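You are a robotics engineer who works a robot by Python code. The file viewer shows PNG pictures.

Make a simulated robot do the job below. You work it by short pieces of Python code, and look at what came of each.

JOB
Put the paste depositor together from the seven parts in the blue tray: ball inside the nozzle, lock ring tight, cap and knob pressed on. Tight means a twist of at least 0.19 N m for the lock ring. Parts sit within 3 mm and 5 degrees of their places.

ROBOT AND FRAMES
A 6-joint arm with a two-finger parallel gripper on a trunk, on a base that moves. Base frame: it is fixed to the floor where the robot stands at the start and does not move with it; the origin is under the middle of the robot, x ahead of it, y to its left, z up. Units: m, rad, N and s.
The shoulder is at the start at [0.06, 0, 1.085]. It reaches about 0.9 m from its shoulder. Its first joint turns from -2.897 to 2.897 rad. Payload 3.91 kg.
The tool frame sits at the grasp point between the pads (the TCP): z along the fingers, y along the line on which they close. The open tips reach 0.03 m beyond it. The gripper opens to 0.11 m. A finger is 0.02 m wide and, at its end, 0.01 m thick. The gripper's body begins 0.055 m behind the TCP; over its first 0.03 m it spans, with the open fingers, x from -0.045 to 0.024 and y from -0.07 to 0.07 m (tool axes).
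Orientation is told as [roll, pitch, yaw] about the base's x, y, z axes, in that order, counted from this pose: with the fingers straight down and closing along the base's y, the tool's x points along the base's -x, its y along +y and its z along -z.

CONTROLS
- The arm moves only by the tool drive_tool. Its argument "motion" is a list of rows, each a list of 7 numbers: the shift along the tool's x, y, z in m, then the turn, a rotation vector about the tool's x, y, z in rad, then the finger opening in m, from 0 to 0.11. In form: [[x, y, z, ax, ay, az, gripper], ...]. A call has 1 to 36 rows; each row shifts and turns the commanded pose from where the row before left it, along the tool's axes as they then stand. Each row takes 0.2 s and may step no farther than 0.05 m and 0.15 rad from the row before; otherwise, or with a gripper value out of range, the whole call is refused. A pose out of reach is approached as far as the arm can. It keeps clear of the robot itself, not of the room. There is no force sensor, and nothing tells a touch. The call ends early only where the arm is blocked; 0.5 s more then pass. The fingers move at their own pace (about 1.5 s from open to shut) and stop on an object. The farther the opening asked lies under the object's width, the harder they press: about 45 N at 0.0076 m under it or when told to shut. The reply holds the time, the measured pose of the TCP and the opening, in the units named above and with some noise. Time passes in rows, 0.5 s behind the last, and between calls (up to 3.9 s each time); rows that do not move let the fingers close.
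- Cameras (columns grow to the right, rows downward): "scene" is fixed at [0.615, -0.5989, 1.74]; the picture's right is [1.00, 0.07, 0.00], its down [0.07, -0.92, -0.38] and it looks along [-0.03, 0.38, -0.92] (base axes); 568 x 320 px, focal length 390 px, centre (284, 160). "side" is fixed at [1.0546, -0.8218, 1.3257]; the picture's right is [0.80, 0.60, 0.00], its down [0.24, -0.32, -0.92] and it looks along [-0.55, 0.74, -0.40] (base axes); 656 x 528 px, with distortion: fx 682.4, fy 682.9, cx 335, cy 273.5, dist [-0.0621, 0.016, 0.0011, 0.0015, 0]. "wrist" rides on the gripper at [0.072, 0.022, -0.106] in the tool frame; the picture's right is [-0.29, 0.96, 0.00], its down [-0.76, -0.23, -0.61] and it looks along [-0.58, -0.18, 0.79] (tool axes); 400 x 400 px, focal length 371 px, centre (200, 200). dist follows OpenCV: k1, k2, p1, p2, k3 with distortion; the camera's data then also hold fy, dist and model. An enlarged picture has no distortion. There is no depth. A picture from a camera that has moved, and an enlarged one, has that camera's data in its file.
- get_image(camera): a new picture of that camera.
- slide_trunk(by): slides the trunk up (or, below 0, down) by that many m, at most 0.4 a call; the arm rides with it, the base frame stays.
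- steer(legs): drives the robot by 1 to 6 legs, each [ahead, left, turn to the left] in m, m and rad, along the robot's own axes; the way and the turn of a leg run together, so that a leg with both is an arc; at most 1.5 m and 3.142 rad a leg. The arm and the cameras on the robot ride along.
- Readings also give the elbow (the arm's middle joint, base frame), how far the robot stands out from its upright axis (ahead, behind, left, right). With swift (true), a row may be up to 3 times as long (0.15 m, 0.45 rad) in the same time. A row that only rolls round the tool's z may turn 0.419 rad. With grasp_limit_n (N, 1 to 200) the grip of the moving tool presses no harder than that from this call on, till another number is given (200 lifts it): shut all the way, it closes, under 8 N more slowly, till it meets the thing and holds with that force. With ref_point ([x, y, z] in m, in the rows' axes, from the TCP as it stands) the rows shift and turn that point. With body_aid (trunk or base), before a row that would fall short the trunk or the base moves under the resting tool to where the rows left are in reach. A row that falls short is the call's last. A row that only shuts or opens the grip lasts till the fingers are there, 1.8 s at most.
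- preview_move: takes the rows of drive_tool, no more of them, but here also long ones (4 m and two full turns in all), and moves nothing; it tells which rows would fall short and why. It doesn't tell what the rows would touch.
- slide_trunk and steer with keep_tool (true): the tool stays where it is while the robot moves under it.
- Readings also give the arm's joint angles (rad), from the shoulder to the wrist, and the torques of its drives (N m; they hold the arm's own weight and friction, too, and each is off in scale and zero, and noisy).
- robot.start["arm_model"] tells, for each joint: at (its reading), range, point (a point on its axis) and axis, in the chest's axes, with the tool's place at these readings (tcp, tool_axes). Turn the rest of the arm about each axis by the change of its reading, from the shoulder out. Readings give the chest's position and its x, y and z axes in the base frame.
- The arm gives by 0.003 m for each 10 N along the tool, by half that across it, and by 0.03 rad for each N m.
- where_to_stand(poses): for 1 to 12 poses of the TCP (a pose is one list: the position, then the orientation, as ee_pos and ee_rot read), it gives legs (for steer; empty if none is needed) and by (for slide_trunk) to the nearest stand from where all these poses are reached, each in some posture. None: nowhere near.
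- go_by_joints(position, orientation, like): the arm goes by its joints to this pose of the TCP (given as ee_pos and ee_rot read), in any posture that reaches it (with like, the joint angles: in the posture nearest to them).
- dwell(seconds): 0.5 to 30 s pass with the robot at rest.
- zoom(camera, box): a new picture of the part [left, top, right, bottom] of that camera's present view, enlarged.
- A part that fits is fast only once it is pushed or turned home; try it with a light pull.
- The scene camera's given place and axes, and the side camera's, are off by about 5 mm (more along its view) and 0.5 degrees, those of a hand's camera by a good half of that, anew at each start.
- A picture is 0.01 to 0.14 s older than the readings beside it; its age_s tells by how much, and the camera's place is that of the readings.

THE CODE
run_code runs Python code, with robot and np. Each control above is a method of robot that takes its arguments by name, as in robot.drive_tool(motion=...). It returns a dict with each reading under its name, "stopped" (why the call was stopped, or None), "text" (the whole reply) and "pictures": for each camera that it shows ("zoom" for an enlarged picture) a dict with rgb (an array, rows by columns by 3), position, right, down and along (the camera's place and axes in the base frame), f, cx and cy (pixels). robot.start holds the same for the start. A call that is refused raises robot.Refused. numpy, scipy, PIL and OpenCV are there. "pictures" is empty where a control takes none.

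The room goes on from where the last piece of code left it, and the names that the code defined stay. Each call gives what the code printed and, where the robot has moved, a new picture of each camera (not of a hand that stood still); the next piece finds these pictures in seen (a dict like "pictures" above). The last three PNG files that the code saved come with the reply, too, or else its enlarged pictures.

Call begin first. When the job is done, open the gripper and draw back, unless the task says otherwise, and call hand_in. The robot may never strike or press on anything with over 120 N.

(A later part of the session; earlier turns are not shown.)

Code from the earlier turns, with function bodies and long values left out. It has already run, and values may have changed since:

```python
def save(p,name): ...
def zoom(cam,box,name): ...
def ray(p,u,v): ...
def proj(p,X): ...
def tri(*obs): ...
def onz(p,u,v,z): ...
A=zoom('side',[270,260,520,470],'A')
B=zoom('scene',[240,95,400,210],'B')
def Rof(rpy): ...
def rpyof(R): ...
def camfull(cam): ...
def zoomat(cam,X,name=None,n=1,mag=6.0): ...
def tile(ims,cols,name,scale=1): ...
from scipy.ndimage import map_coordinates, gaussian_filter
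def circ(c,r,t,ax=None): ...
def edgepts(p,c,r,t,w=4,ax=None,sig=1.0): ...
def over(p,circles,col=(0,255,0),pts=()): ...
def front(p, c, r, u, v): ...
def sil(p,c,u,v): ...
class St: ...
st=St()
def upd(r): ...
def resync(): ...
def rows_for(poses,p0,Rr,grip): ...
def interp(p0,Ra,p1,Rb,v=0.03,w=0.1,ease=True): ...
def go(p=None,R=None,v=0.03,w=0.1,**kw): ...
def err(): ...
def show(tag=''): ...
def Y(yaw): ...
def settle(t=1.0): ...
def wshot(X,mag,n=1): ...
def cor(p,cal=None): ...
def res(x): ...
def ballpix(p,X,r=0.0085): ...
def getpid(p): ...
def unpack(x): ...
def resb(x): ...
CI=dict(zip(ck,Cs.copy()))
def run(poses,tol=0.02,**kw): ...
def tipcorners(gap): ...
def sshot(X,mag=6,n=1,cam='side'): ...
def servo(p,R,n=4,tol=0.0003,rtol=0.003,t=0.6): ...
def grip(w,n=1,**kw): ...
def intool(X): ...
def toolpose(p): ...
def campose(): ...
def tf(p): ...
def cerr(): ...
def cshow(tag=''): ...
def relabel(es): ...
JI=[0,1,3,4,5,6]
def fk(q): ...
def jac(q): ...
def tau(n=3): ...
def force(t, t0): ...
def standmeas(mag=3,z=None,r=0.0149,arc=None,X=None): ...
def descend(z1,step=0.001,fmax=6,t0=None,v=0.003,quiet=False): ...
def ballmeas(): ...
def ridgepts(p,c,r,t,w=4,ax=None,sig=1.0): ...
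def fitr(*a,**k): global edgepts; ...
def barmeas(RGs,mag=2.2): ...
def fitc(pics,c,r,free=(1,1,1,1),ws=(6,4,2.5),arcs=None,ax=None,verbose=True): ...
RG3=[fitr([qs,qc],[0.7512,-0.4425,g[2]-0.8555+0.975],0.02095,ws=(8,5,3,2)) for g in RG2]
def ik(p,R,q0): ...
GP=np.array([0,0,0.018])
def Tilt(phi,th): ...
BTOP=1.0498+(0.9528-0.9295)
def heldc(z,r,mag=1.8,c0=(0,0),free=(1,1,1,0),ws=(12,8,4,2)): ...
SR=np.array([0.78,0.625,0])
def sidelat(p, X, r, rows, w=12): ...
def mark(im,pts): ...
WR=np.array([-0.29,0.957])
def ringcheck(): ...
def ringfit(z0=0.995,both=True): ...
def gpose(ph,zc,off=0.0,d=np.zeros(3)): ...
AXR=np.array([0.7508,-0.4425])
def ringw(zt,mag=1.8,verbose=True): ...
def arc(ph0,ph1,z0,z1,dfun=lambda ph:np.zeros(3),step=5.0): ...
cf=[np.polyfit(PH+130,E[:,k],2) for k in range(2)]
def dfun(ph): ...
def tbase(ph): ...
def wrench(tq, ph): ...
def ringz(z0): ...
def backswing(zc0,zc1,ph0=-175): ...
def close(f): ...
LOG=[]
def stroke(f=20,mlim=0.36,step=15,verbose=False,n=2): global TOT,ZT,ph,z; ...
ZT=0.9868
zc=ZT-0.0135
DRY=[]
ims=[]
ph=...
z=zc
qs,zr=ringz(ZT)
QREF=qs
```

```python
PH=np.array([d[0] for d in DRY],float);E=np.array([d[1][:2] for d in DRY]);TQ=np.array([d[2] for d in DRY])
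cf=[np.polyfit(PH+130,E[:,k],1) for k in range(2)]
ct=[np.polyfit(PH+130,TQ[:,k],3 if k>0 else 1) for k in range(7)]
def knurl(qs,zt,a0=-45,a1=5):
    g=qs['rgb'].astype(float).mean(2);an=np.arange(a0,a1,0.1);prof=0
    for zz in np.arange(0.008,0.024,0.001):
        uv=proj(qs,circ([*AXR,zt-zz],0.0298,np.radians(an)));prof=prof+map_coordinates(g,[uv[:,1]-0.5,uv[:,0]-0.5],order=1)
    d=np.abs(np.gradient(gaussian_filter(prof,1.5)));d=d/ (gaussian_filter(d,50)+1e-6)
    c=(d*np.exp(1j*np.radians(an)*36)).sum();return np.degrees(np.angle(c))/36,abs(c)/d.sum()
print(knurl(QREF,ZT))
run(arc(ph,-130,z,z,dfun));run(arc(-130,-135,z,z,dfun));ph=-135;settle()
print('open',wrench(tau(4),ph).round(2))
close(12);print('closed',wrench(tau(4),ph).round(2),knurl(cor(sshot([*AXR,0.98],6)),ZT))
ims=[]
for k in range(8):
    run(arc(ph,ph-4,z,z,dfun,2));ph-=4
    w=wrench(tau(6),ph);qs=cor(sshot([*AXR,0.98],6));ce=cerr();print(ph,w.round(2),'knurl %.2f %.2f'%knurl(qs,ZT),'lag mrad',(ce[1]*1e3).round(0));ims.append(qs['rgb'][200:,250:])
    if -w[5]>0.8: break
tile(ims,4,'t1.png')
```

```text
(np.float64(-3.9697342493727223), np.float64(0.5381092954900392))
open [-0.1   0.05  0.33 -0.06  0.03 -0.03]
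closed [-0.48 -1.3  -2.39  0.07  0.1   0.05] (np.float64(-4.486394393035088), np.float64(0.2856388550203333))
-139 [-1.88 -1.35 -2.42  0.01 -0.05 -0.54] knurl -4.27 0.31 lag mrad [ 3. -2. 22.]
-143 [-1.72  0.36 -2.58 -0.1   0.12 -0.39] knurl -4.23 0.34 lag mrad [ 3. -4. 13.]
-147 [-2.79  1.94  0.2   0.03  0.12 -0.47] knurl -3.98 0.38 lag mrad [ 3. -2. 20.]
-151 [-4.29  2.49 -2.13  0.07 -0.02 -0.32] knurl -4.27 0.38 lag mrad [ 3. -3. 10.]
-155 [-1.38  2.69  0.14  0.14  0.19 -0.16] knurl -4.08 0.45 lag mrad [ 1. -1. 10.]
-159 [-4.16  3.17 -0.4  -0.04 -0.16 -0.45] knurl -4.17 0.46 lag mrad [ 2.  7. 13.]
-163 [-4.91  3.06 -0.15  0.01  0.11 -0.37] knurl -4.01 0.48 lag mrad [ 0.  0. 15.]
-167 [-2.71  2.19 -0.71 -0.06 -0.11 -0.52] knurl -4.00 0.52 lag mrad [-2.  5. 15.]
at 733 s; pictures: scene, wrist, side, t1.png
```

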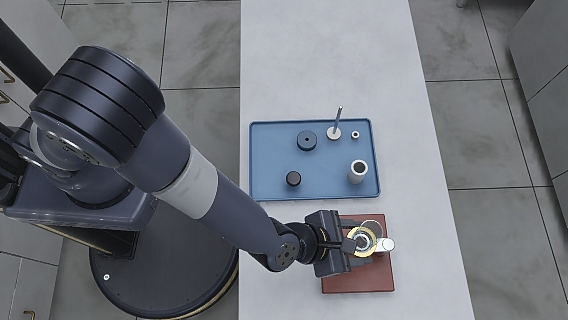

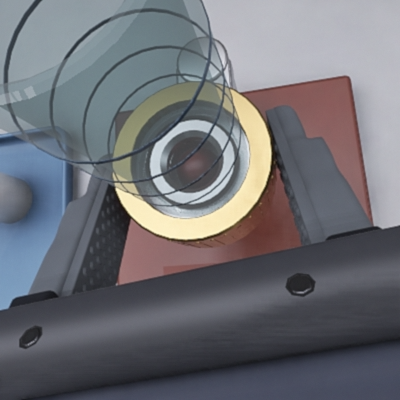

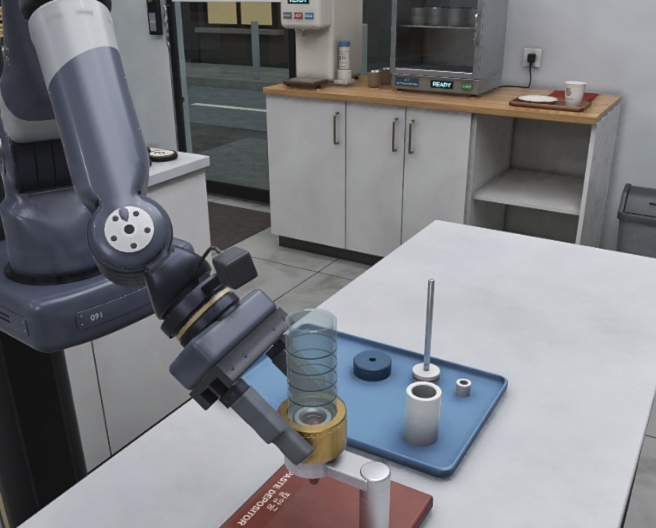

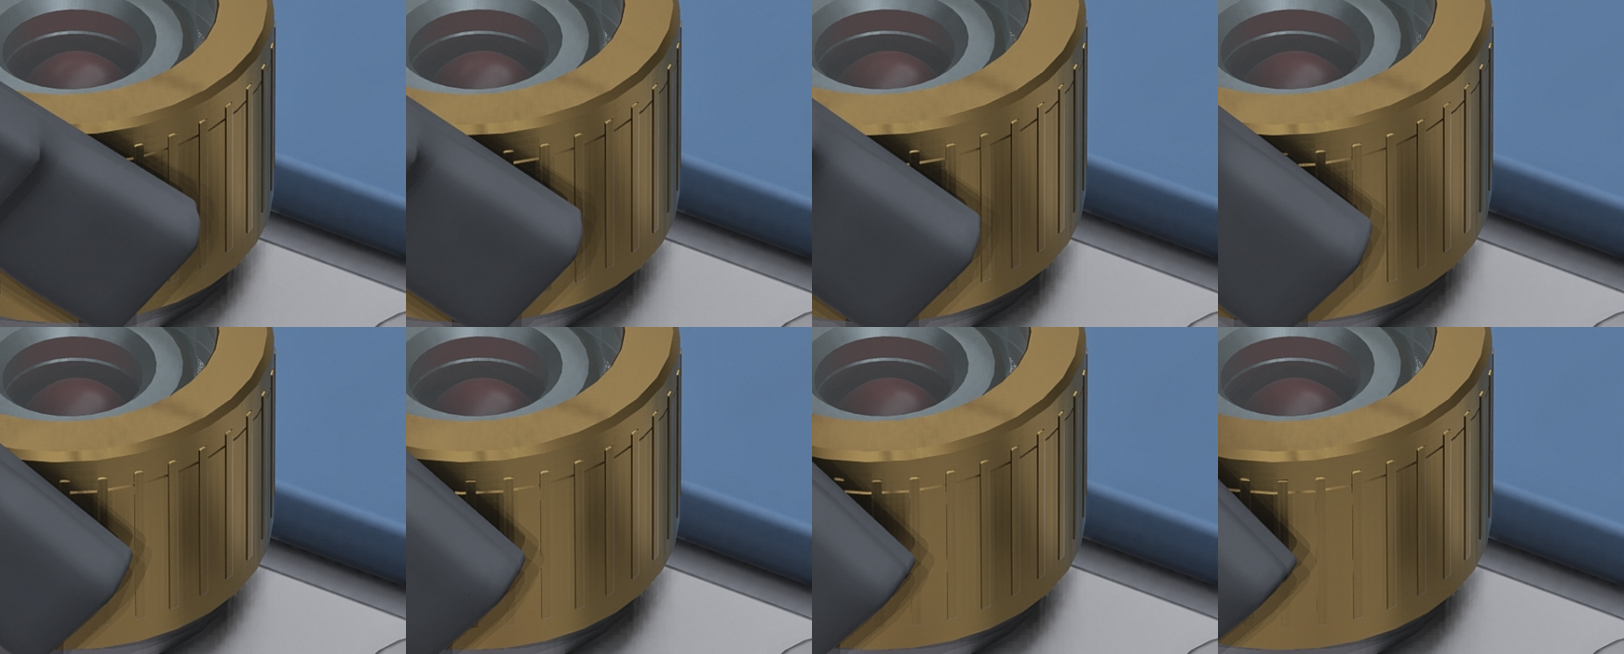

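```python
grip(0.064);grip(0.085);run(arc(ph,-130,z,z,dfun));ph=-130
go(*gpose(-130,z,0.10,dfun(-130)),v=0.012);go(*gpose(-130,1.16,0.10),v=0.025)
go(st.cp,Y(np.radians(-130)),w=0.1);go([0.68,-0.45,1.17],Y(-0.7),w=0.12);go([0.69,-0.33,1.17],Y(0),w=0.12);settle()
es=[]
for d,yaw in [([0.01,0,0],0.1),([0,0.01,0],-0.1),([-0.01,0,0],0.1),([0,-0.01,0],-0.1),([0,0,0.01],0.05),([0,0,-0.01],0)]:
    go(np.array([0.69,-0.33,1.17])+d,Y(yaw));settle(0.6);es.append(cerr());cshow()
relabel(es);go([0.69,-0.33,1.17],Y(0));settle()
qs=cor(sshot([*AXR,1.01],4));qc=cor(sshot([*AXR,1.0],6,cam='scene'))
xr=fitc([qs,qc],[*AXR,ZT],0.02865,ws=(4,2))
RG4=[fitr([qs,qc],g[:3],g[3],ws=(6,3,2)) for g in RG3]
tile([over(qs,RG4+[xr]),over(qc,RG4+[xr])],2,'t1.png')
```

```text
cmd [ 0.7  -0.33  1.17] err mm [-5.2 -3.6  1.9] mrad [4.9 5.8 8. ] gap 0.0853 tau [ -0.21 -15.92  -0.15  -6.68   0.02   0.02  -0.04]
 cmd [ 0.69 -0.32  1.17] err mm [-5.5 -2.1  3.1] mrad [ 5.   6.2 10.8] gap 0.0853 tau [ -0.05 -14.88  -0.13  -6.97   0.02   0.07  -0.07]
 cmd [ 0.68 -0.33  1.17] err mm [-5.6 -2.7  1.5] mrad [4.7 3.3 8.6] gap 0.0853 tau [ -0.23 -14.54  -0.13  -6.89   0.02   0.05  -0.05]
 cmd [ 0.69 -0.34  1.17] err mm [-5.9 -1.5  1.7] mrad [2.4 5.7 1.9] gap 0.0853 tau [ -0.35 -15.49  -0.14  -6.89   0.05   0.05  -0.06]
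 cmd [ 0.69 -0.33  1.18] err mm [-5.6 -1.8  1.6] mrad [ 0.3 -1.8  6.7] gap 0.0853 tau [ -0.19 -15.12  -0.02  -7.01   0.02   0.04  -0.05]
 cmd [ 0.69 -0.33  1.16] err mm [-5.3 -3.1  0.3] mrad [ 7.4 -0.3  3. ] gap 0.0853 tau [ -0.29 -15.51   0.04  -6.81   0.03   0.06  -0.05]
  fit [ 0.7506 -0.4425  0.9868] d=0.0574 med res 0.20 220
  fit [ 0.7511 -0.4422  1.0498] d=0.0419 med res 0.27 225
  fit [ 0.7511 -0.4422  1.0349] d=0.0419 med res 0.26 219
  fit [ 0.7511 -0.4422  1.0199] d=0.0419 med res 0.27 221
  fit [ 0.7511 -0.4421  1.005 ] d=0.0419 med res 0.25 229
at 763 s; pictures: scene, wrist, side, t1.png
```

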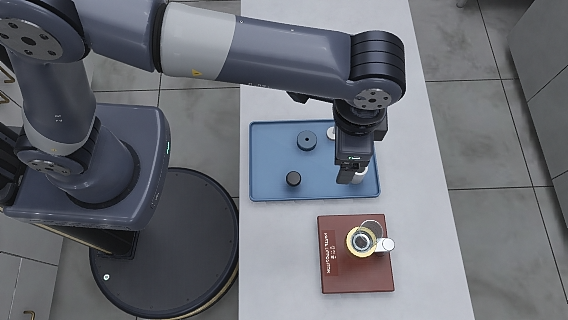

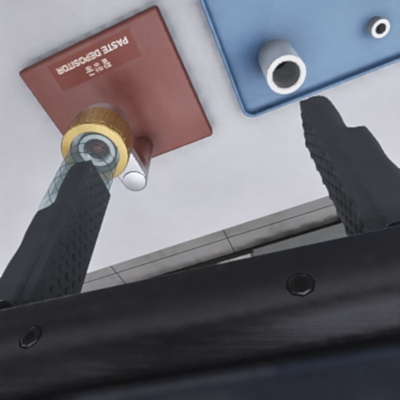

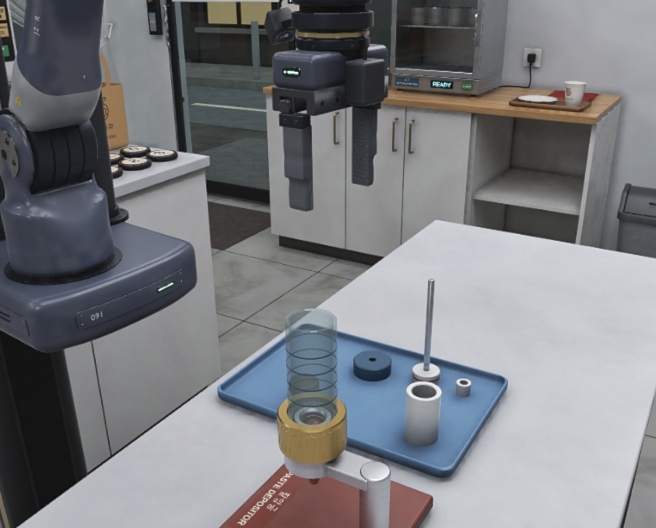

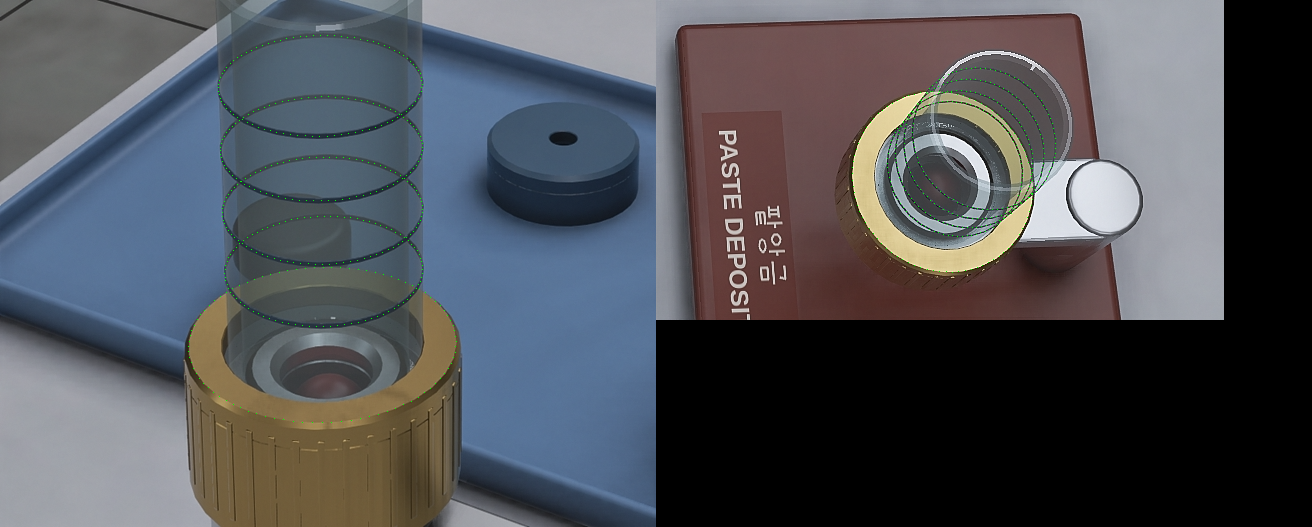

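```python
AX=np.array([0.7511,-0.4422])
st.grip=0.07
go([AX[0]+0.0008,AX[1]+0.0003,1.15]);go([*st.cp[:2],1.115],v=0.01);settle();t,xs=barmeas(RG4[:2])
assert np.abs(xs[:,:2]).max()<0.003
go(st.cp+st.cR@np.r_[xs[:,:2].mean(0)-[-0.0003,-0.0003],0]);go([*st.cp[:2],1.075],v=0.008);settle();t0=tau(3)
def barz():
    qs=cor(sshot([*AX,1.01],6));return [round(float(fitr([qs],g[:3],g[3],free=(0,0,1,0),ws=(8,4,2),verbose=False)[2]),5) for g in RG4[2:]]
print(barz())
grip(0.05);grip(0.0,1,grasp_limit_n=7);settle();grip(0.0,1,grasp_limit_n=15);settle(0.5);print(force(tau(2),t0).round(1),barz())
for k in range(3):
    go(st.cp+[0,0,0.0009]);print(force(tau(2),t0).round(1),barz())
go([*st.cp[:2],1.075]);settle(0.5);grip(0.05);grip(0.07);print(barz());go([*st.cp[:2],1.14],v=0.012)
```

```text
fit [ 0.0009 -0.0001  0.0654] d=0.0419 med res 0.84 113
  fit [ 0.0007 -0.0002  0.0804] d=0.0419 med res 0.63 102
[1.01982, 1.00493]
[ 0.8  0.2 -0.8] [1.01994, 1.0048]
[-0.7  0.2 -3.1] [1.01981, 1.00475]
[ 0.1  0.2 -7.4] [1.01976, 1.00489]
[ -0.8   0.6 -10. ] [1.01985, 1.00488]
[1.01974, 1.00474]
at 788 s; pictures: scene, wrist, side, 1428_zoom.png, 1432_zoom.png, 1437_zoom.png
```

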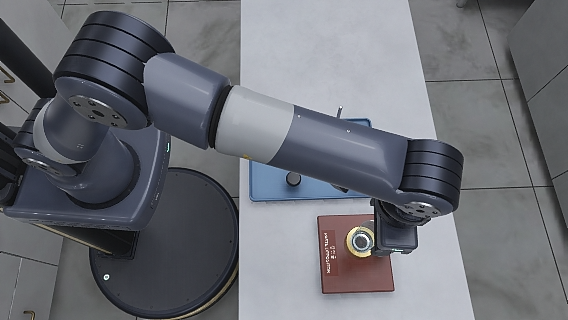

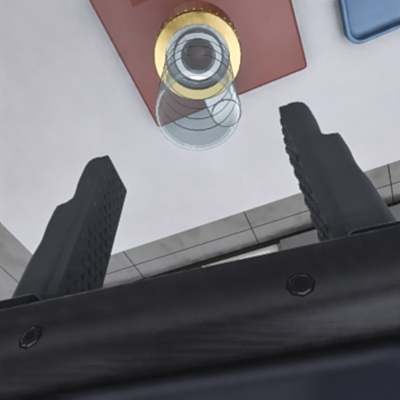

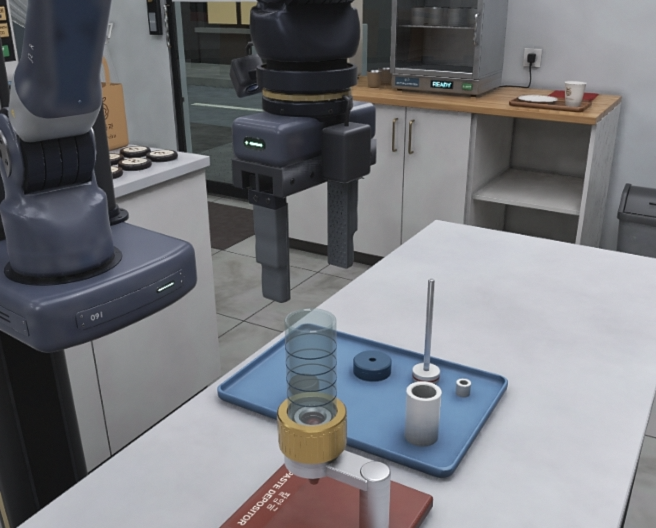

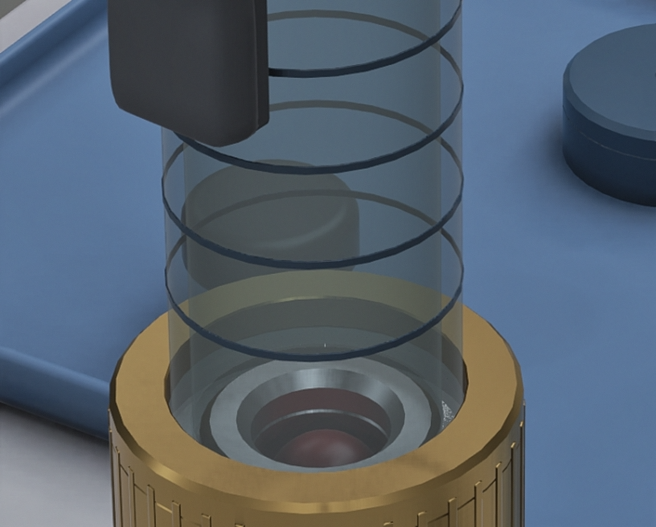

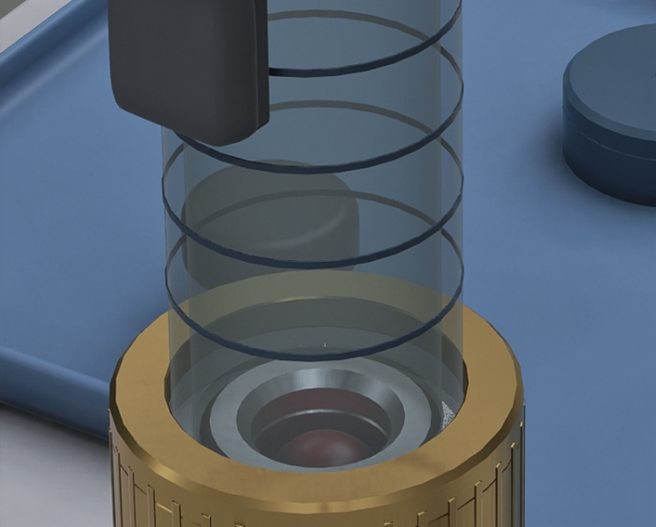

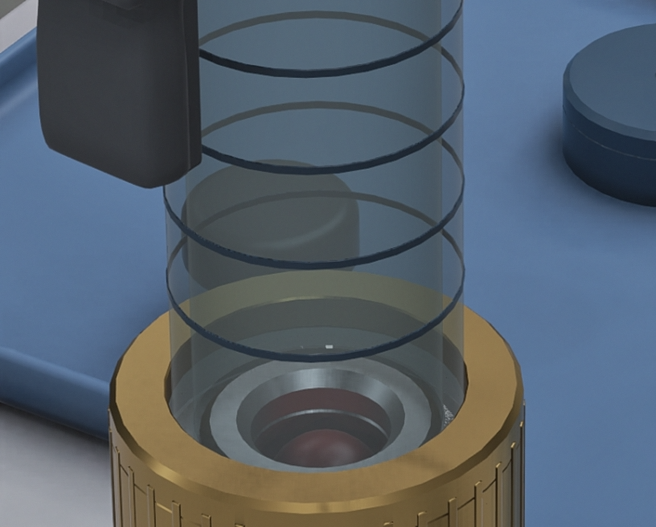

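```python
qs=cor(sshot([0.705,-0.152,0.885],6));qc=cor(sshot([0.705,-0.152,0.92],6,cam='scene'));qs2=cor(sshot([0.705,-0.152,0.96],6))
pt,_=tri((cor(dict(A,cam='side')),405,273),(cor(dict(B,cam='scene')),323,105));print(pt)
PD=fitc([qs,qc],[0.7051,-0.1522,0.8685],0.0165,ws=(10,6,3,2))
a,pa=sidelat(qs2,PD,0.004,[0.93,0.95,0.97,0.985],w=8);print(a)
b,pb=sidelat(qs,PD,0.017,[0.866,0.864],w=8);print(b)
tile([mark(over(qs,[PD]),pb),over(qc,[PD]),mark(qs2['rgb'],pa)],3,'t1.png')
st.grip=0.04
go([0.7058,-0.152,1.14],Y(0.9));go([*st.cp[:2],1.04],v=0.015);settle();cshow()
t,x=standmeas(4,r=PD[3],X=PD[:3]);save({'rgb':over(t,[x])},'t2.png')
```

```text
[ 0.7052 -0.1525  0.8687]
  fit [ 0.7065 -0.155   0.8692] d=0.0345 med res 0.25 129
[[-0.0254  7.949 ]
 [-0.0504  7.8991]
 [-0.0498  7.8001]
 [-0.0495  7.8016]]
[[ 0.0032 32.9412]
 [-0.0171 30.8908]]
 cmd [ 0.7058 -0.152   1.04  ] err mm [-1.  -1.   0.4] mrad [-3.  -1.7 -0.9] gap 0.0422 tau [ -0.19 -18.49  -0.14  -6.13  -0.01   0.04  -0.05]
  fit [-0.0001  0.0005  0.1711] d=0.0345 med res 0.22 108
at 794 s; pictures: scene, wrist, side, t1.png, t2.png
```

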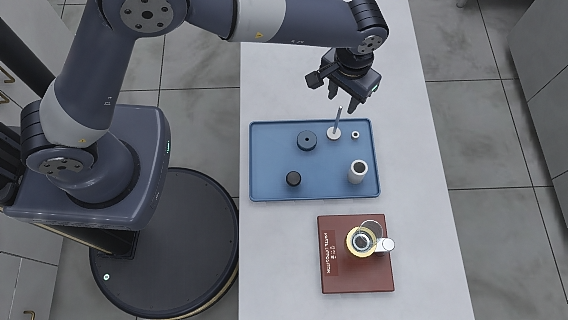

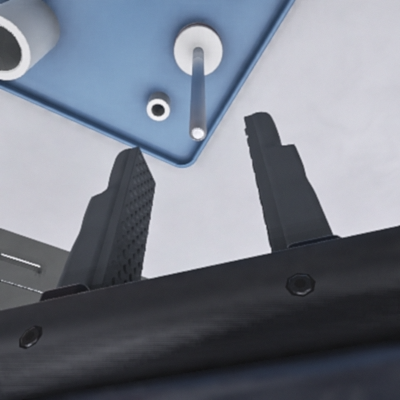

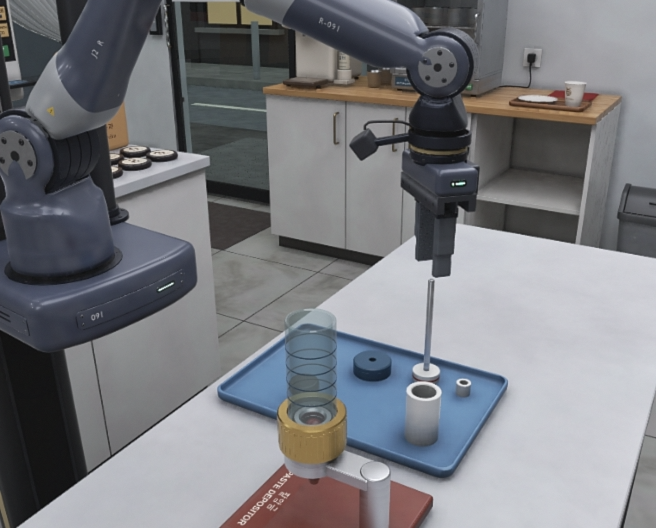

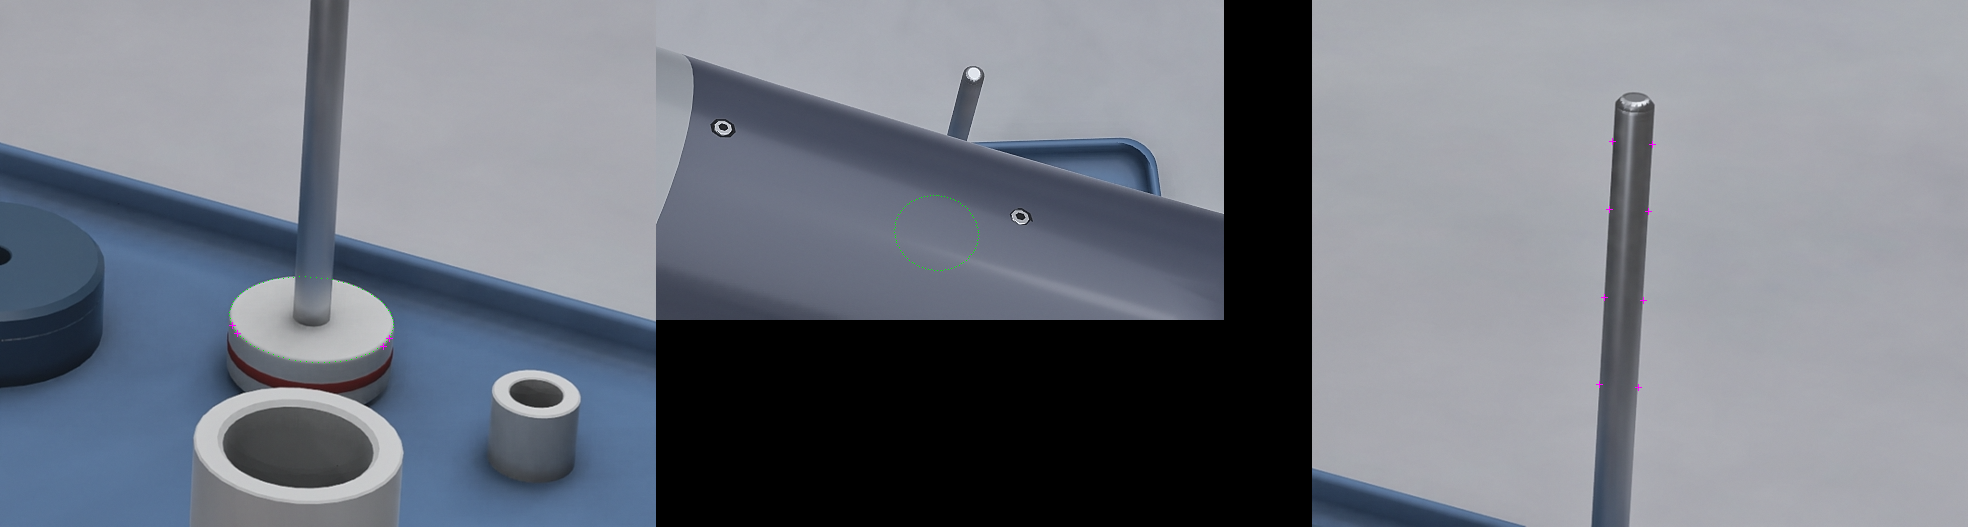

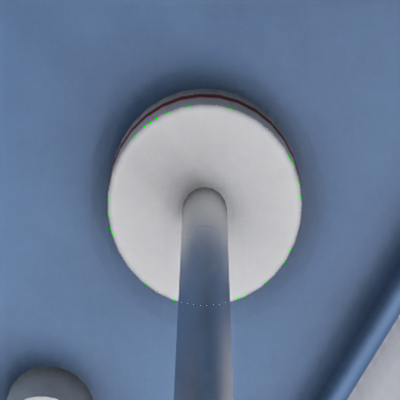

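```python
PD=np.array([0.7052,-0.1523,0.8687,0.01725])
go(st.cp+st.cR@[0.0,0.0004,0]);go([*st.cp[:2],0.992],v=0.008);settle();cshow()
t,x=standmeas(3.5,r=PD[3],X=PD[:3])
if abs(x[1]+0.0003)>0.0005 or abs(x[0])>0.001:
    go(st.cp+st.cR@[x[0],x[1]+0.0003,0]);settle();t,x=standmeas(3.5,r=PD[3],X=PD[:3])
grip(0.016);grip(0.0,1,grasp_limit_n=7);settle();grip(0.0,1,grasp_limit_n=35);settle(0.5);cshow('closed')
t,x=standmeas(3.5,r=PD[3],X=PD[:3])
go(st.cp+[0,0,0.015],v=0.004);settle();cshow()
t,xp=heldc(x[2],PD[3],3.5,x[:2],free=(1,1,0,1))
qs=cor(sshot([0.705,-0.152,0.94],4))
tile([over(t,[xp]),qs['rgb']],2,'t1.png')
```

```text
cmd [ 0.7055 -0.1518  0.992 ] err mm [0.9 0.5 2.3] mrad [0.1 1.9 1.3] gap 0.0404 tau [ -0.12 -19.18   0.02  -5.78   0.     0.04  -0.06]
  fit [0.0011 0.0007 0.1256] d=0.0347 med res 0.23 108
  fit [ 0.0003 -0.      0.123 ] d=0.0345 med res 0.24 107
closed cmd [ 0.704 -0.152  0.992] err mm [ 0.4 -1.1  0.1] mrad [-0.3 -2.8 -1.7] gap 0.0066 tau [ -0.24 -19.19  -0.12  -5.69   0.     0.09  -0.06]
  fit [ 0.0001 -0.0002  0.1235] d=0.0346 med res 0.23 107
 cmd [ 0.704 -0.152  1.007] err mm [ 0.   0.2 -0.8] mrad [-2.  -4.1  0.5] gap 0.0066 tau [ -0.23 -19.03   0.13  -6.13   0.     0.04  -0.03]
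  fit [ 0.0002 -0.0001  0.1235] d=0.0346 med res 0.17 107
at 807 s; pictures: scene, wrist, side, t1.png
```

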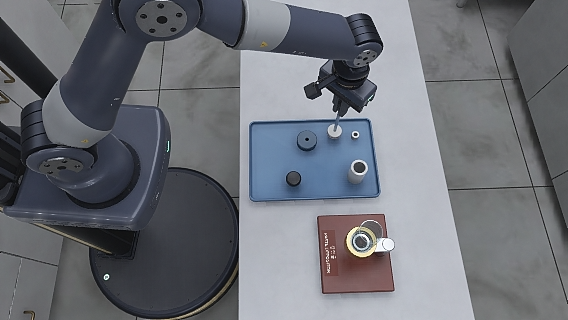

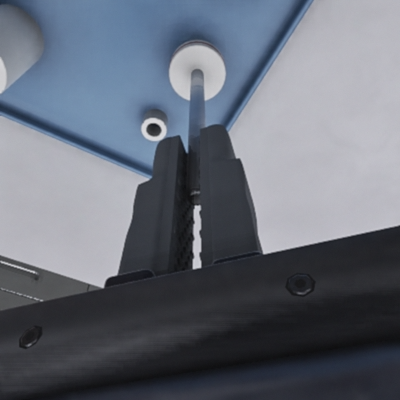

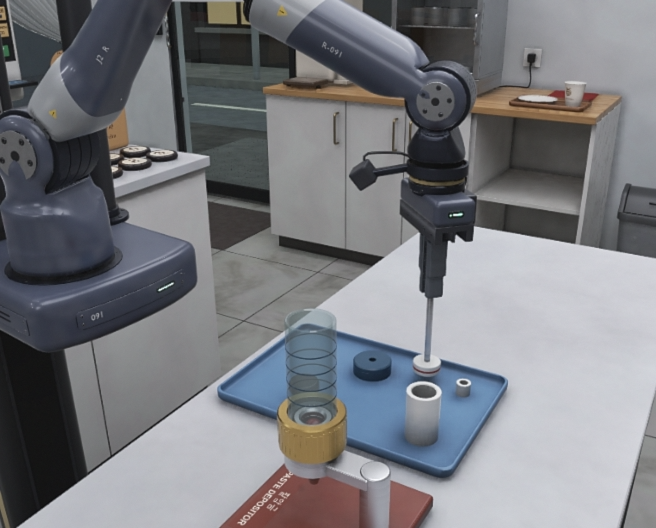

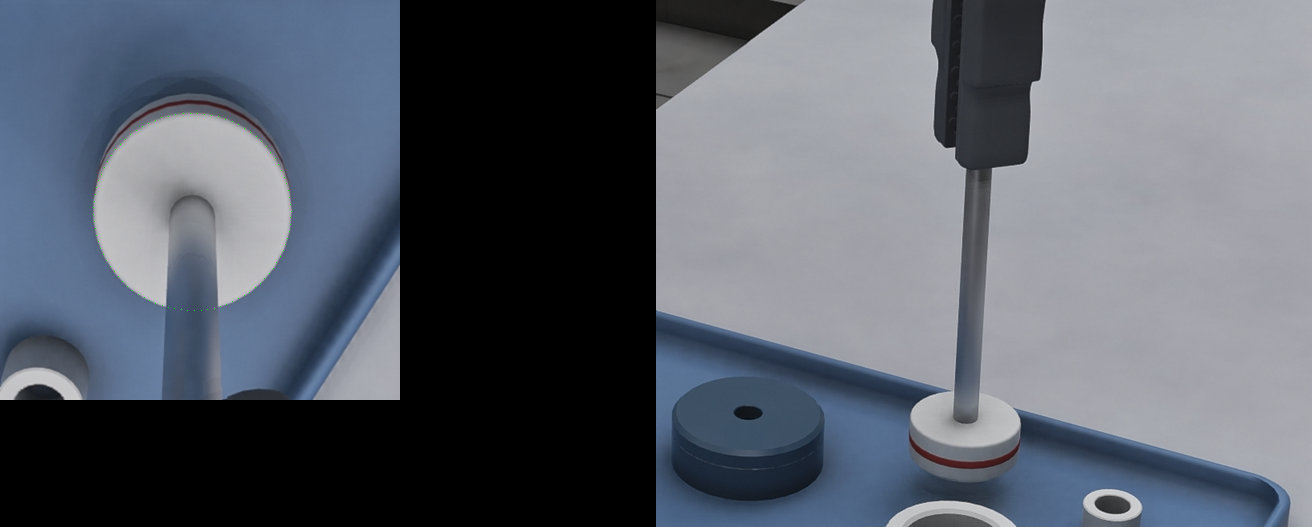

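```python
go([*st.cp[:2],1.235],v=0.025);go([AX[0]+0.0005,AX[1]+0.0003,1.235],v=0.02);go([*st.cp[:2],1.2145],v=0.005);settle();cshow()
def pischeck():
    p,R=campose()
    t,xp=heldc(0.1235,PD[3],4,(0.0002,-0.0001),free=(1,1,0,1),ws=(4,2))
    t2=tf(wshot([*AX,1.04],3.5));xb=np.array([fitr([t2],R.T@(g[:3]-p),g[3],free=(1,1,0,0),ws=(8,4,2)) for g in RG4[:3]])
    lw=(xp[:2]-xb[:2,:2].mean(0))@WR
    qs=cor(sshot([*AX,p[2]-0.14],6))
    a,pa=sidelat(qs,AX,0.004,p[2]-np.array([0.1,0.105,0.11]),w=16);b,pb=sidelat(qs,AX,0.0208,[1.066,1.062,1.058],w=8)
    c,pc=sidelat(qs,AX,0.0173,p[2]-np.array([0.126,0.128,0.130]),w=14)
    print('wrist lat %.2f'%(lw*1e3),'rod',a.round(2).tolist(),'disc',c.round(2).tolist(),'barrel',b.round(2).tolist())
    tile([over(t,[xp]),over(t2,xb),mark(qs['rgb'],pa+pb+pc)],3,'t1.png')
    return lw,a[:,0].mean()*1e-3
def latfix(lw,ls):
    wr=(st.cR@np.r_[WR,0])[:2];d=np.linalg.solve(np.array([wr,SR[:2]]),-np.array([lw,ls]));print('fix mm',d*1e3);return np.r_[d,0]
lw,ls=pischeck()
```

```text
cmd [ 0.7516 -0.4419  1.2145] err mm [ 0.6 -2.2 -1.7] mrad [-0.7 -3.2  0.5] gap 0.0066 tau [ -0.19 -19.27  -0.22  -7.33  -0.02   0.05  -0.05]
  fit [ 0.0001 -0.      0.1235] d=0.0345 med res 0.37 106
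  fit [-0.0001  0.0027  0.1629] d=0.0419 med res 0.44 60
  fit [-0.0001  0.0028  0.1779] d=0.0419 med res 0.29 69
  fit [-0.0001  0.0029  0.1928] d=0.0419 med res 0.29 72
wrist lat -2.77 rod [[0.13, 8.06], [-0.47, 9.14], [0.13, 8.0]] disc [[0.02, 34.61], [0.0, 34.91], [0.02, 34.81]] barrel [[-0.34, 41.83], [-0.34, 41.83], [-0.34, 41.83]]
at 817 s; pictures: scene, wrist, side, t1.png
```

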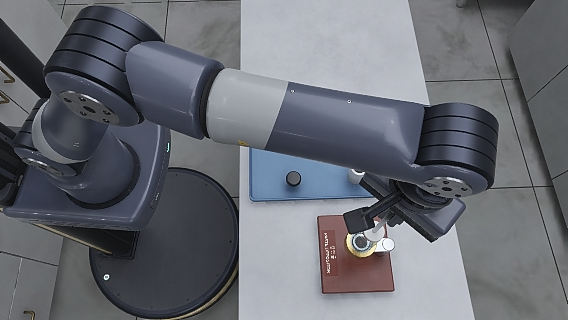

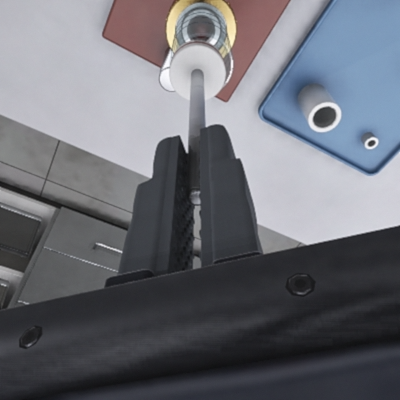

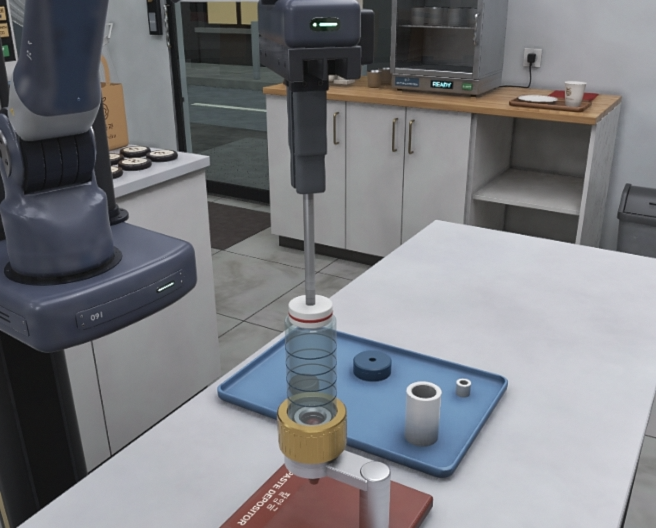

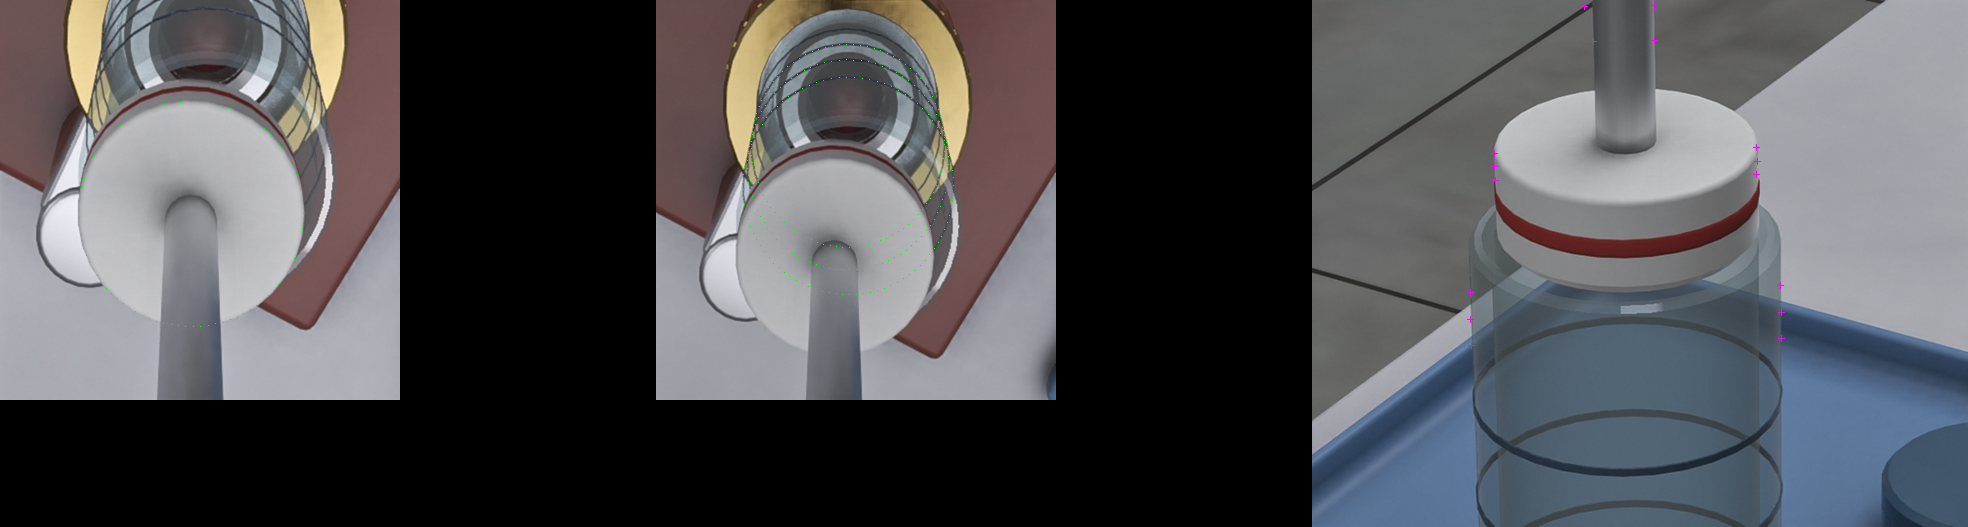

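```python
go(st.cp+latfix(lw,0.00035),v=0.002);settle();cshow()
lw,ls=pischeck()
```

```text
fix mm [-2.0249  1.967 ]
 cmd [ 0.7496 -0.4399  1.2145] err mm [-0.1 -2.3 -1.7] mrad [ 0.4 -4.3  0.5] gap 0.0066 tau [ -0.22 -19.23  -0.12  -7.43  -0.01   0.03  -0.03]
  fit [ 0.0001 -0.0001  0.1235] d=0.0345 med res 0.39 101
  fit [-0.0003  0.0003  0.1629] d=0.0419 med res 0.29 60
  fit [-0.0003  0.0004  0.1779] d=0.0419 med res 0.47 70
  fit [-0.0003  0.0005  0.1928] d=0.0419 med res 0.33 69
wrist lat -0.53 rod [[-0.59, 7.93], [-0.86, 8.36], [-0.64, 7.97]] disc [[-0.78, 34.34], [-0.68, 34.67], [-0.45, 34.94]] barrel [[-0.34, 41.83], [-0.34, 41.83], [-0.34, 41.83]]
at 818 s; pictures: scene, wrist, side, t1.png
```

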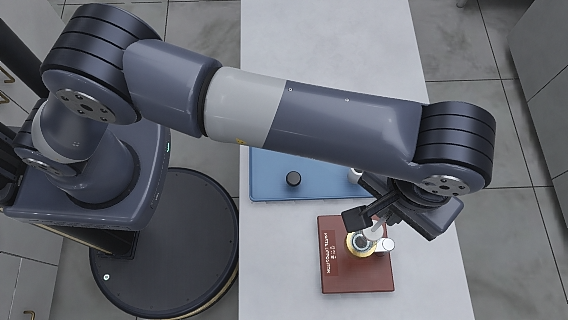

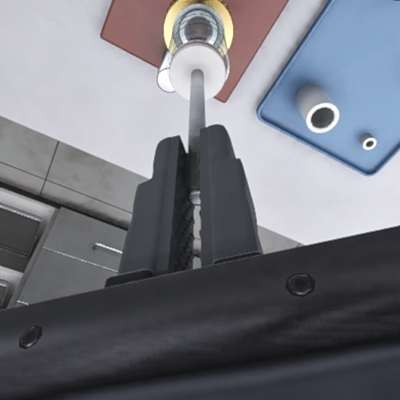

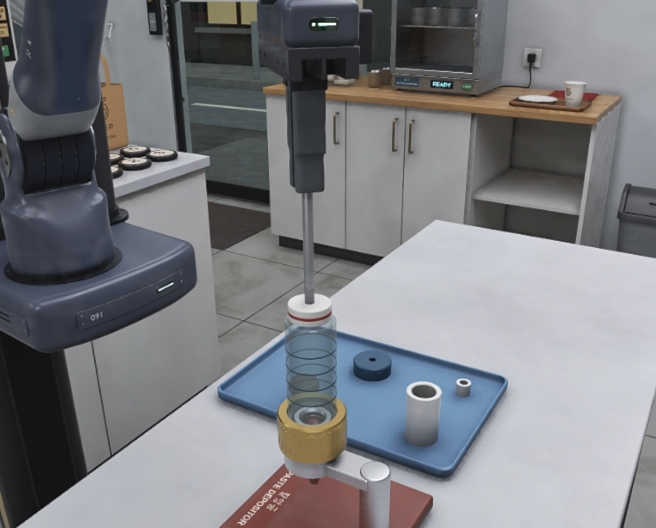

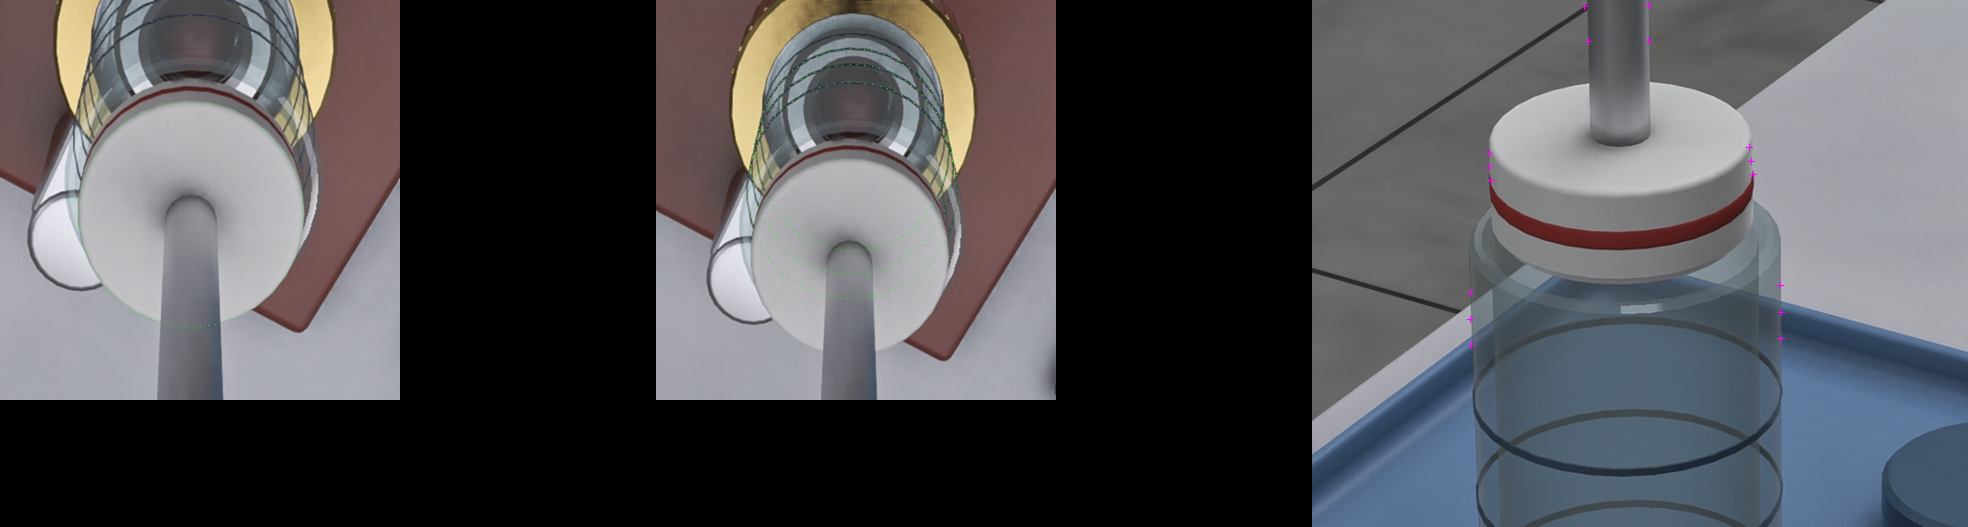

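```python
go(st.cp+latfix(lw*0.7,-0.0002),v=0.002);settle()
t0=tau(3)
descend(1.194,0.0017,fmax=5,t0=t0)
qs=cor(sshot([*AX,1.06],6));save(qs,'t1.png')
```

```text
fix mm [-0.0663  0.4027]
z cmd 1.2128 meas 1.2120 xy err [ 0.2 -0.5] F [ 0.1 -0.  -0. ] gap 0.0066
z cmd 1.2111 meas 1.2108 xy err [ 0.6 -2. ] F [ 0.3 -0.2  0. ] gap 0.0066
z cmd 1.2094 meas 1.2084 xy err [ 1. -2.] F [ 0.2 -0.6 -0. ] gap 0.0066
z cmd 1.2077 meas 1.2070 xy err [-0.3 -2.4] F [ 0.5 -1.7  0.5] gap 0.0066
z cmd 1.2060 meas 1.2049 xy err [-1.1 -1.6] F [ 0.7 -2.1  0.9] gap 0.0066
z cmd 1.2043 meas 1.2036 xy err [-0.8 -3.1] F [ 0.1 -1.2  0.9] gap 0.0066
z cmd 1.2026 meas 1.2024 xy err [-1.2 -0.6] F [ 1.3 -2.   0.7] gap 0.0066
z cmd 1.2009 meas 1.2008 xy err [-0.7 -1.5] F [ 1.1 -2.2  0.1] gap 0.0066
z cmd 1.1992 meas 1.1995 xy err [ 1.2 -1.1] F [ 0.5 -1.4  0.4] gap 0.0066
z cmd 1.1975 meas 1.1970 xy err [-0.5 -0.3] F [ 0.9 -2.1  0.6] gap 0.0066
z cmd 1.1958 meas 1.1957 xy err [-0.3 -1.6] F [ 0. -1.  1.] gap 0.0066
z cmd 1.1941 meas 1.1934 xy err [ 0.5 -1.5] F [ 1.3 -2.2  0.8] gap 0.0066
z cmd 1.1940 meas 1.1935 xy err [ 0.5 -1.4] F [ 1.3 -2.   0.4] gap 0.0066
at 835 s; pictures: scene, wrist, side, t1.png
```

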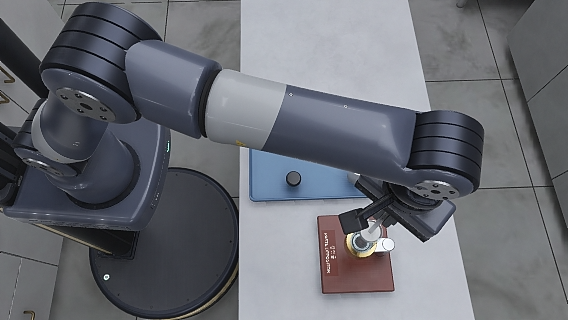

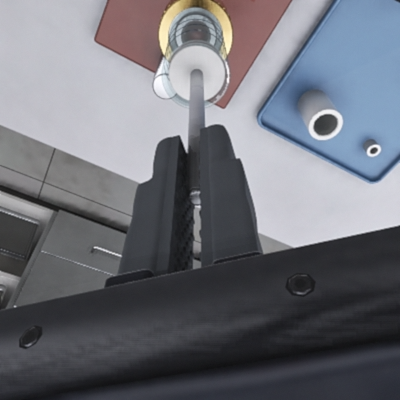

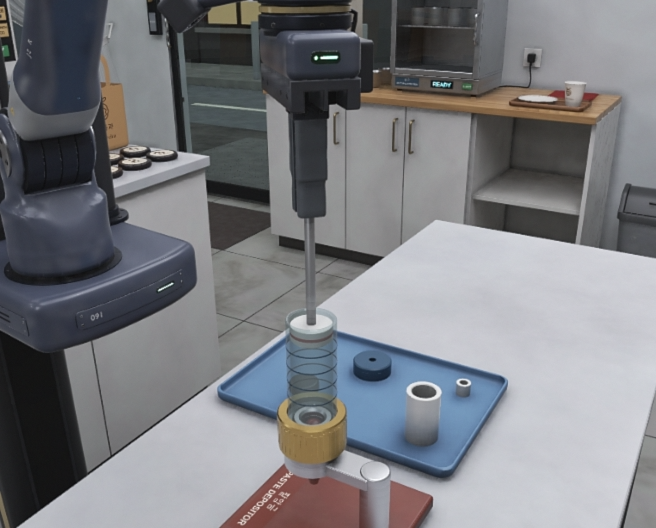

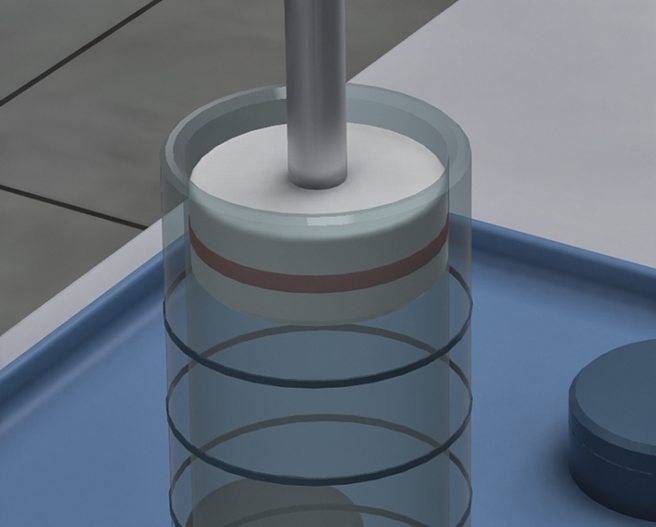

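```python
go(st.cp+[0.0002,-0.0005,0])
descend(1.124,0.01,fmax=7,t0=t0,v=0.004)
if st.cp[2]<1.1241:
    t0=tau(3);descend(1.113,0.0012,fmax=6,t0=t0)
qs=cor(sshot([*AX,1.0],6));save(qs,'t1.png')
```

```text
z cmd 1.1840 meas 1.1840 xy err [ 0.5 -1. ] F [ 0.3 -1.2  0.1] gap 0.0066
z cmd 1.1740 meas 1.1729 xy err [-0.5 -0.3] F [ 0.6 -1.9  0.1] gap 0.0066
z cmd 1.1640 meas 1.1629 xy err [-0.4  0.6] F [-0.2 -1.6  1.1] gap 0.0066
z cmd 1.1540 meas 1.1534 xy err [-0.1 -1.1] F [-0.5 -0.4  0.6] gap 0.0066
z cmd 1.1440 meas 1.1433 xy err [ 1.2 -1. ] F [ 0.9 -0.7 -0.2] gap 0.0066
z cmd 1.1340 meas 1.1349 xy err [-0.6 -0.9] F [ 1.2 -2.2  0.1] gap 0.0066
z cmd 1.1240 meas 1.1231 xy err [ 0.1 -1.2] F [ 2.2 -0.8 -0.6] gap 0.0066
z cmd 1.1228 meas 1.1225 xy err [ 0.9 -1.2] F [ 0.8 -0.   0.1] gap 0.0066
z cmd 1.1216 meas 1.1208 xy err [ 1. -1.] F [ 0.2 -0.2  0.8] gap 0.0066
z cmd 1.1204 meas 1.1207 xy err [-0.5 -1.9] F [ 0.7 -1.2  0.6] gap 0.0066
z cmd 1.1192 meas 1.1194 xy err [ 1.1 -0.9] F [-0.  -0.6  0.5] gap 0.0066
z cmd 1.1180 meas 1.1183 xy err [ 0.5 -2.3] F [ 1.3 -0.2  1.9] gap 0.0066
z cmd 1.1168 meas 1.1183 xy err [ 0.7 -2.3] F [0.6 0.1 4.6] gap 0.0066
z cmd 1.1156 meas 1.1186 xy err [ 1.1 -2.1] F [0.3 0.  6.6] gap 0.0066
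at 856 s; pictures: scene, wrist, side, t1.png
```

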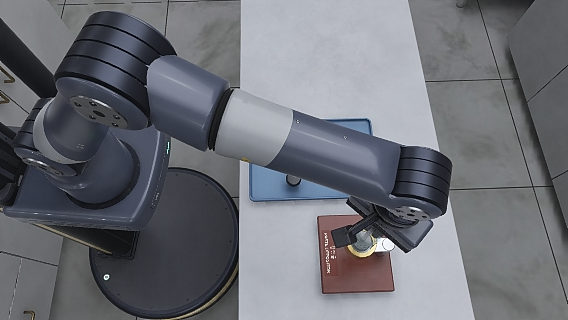

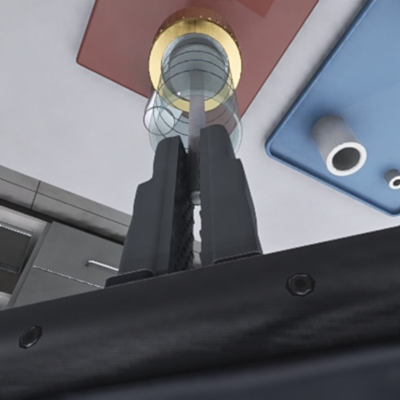

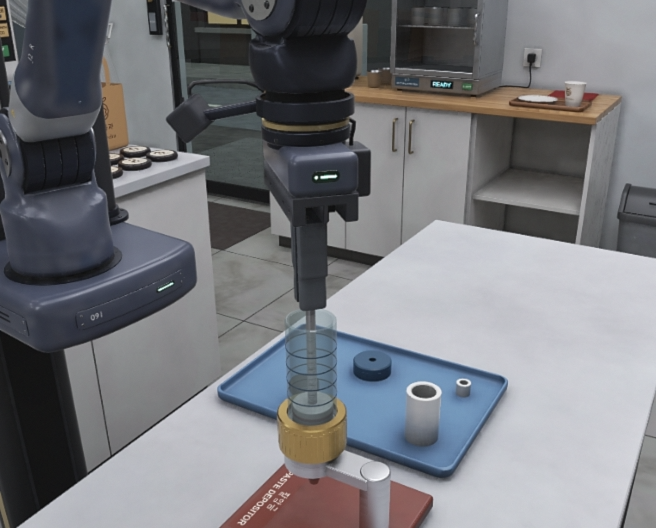

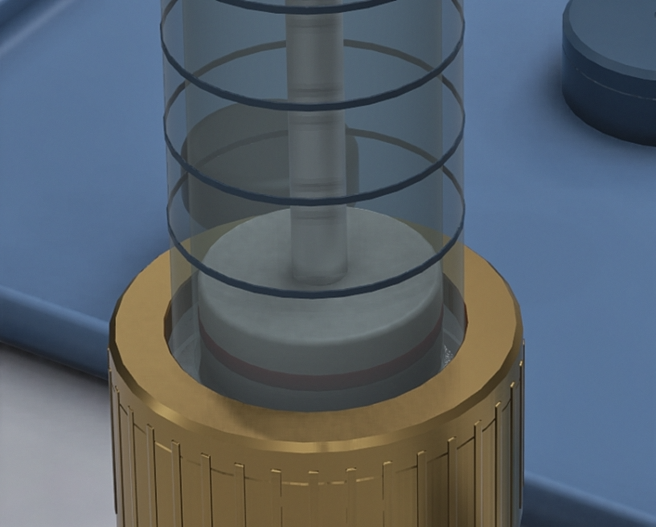

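```python
go([*st.cp[:2],1.118],v=0.002);settle(0.5);grip(0.013);grip(0.035);go([*st.cp[:2],1.19],v=0.012)
CAP=CI['cap_in'][:3].copy();st.grip=0.07
go([CAP[0],CAP[1],1.19],Y(0.9));go([*st.cp[:2],0.95],v=0.025);settle();cshow()
t,x=standmeas(2.5,r=0.0232,X=CAP)
qs=cor(sshot([*AX,1.095],6));qc=cor(sshot([*AX,1.08],6,cam='scene'))
a,pa=sidelat(qs,AX,0.004,[1.09,1.10,1.11],w=10);print(a)
RG4=[fitr([qs,qc],RG4[0][:3],RG4[0][3],ws=(4,2))]+RG4[1:]
tile([over(t,[x]),over(qs,[[*AX,1.119,0.004],[*AX,BTOP,0.0208]]),over(qc,[[*AX,1.119,0.004],[*AX,BTOP,0.0208]])],3,'t1.png')
```

```text
cmd [ 0.6393 -0.1772  0.95  ] err mm [ 0.2 -2.3 -0.7] mrad [2.1 0.9 0.6] gap 0.0699 tau [ -0.2  -16.89  -0.1   -4.7    0.     0.04  -0.04]
  fit [-0.0005  0.0008  0.0775] d=0.0473 med res 0.51 110
[[0.0991 7.9338]
 [0.1312 7.8687]
 [0.1302 7.9348]]
  fit [ 0.7505 -0.442   1.0497] d=0.0419 med res 0.26 149
at 868 s; pictures: scene, wrist, side, t1.png
```

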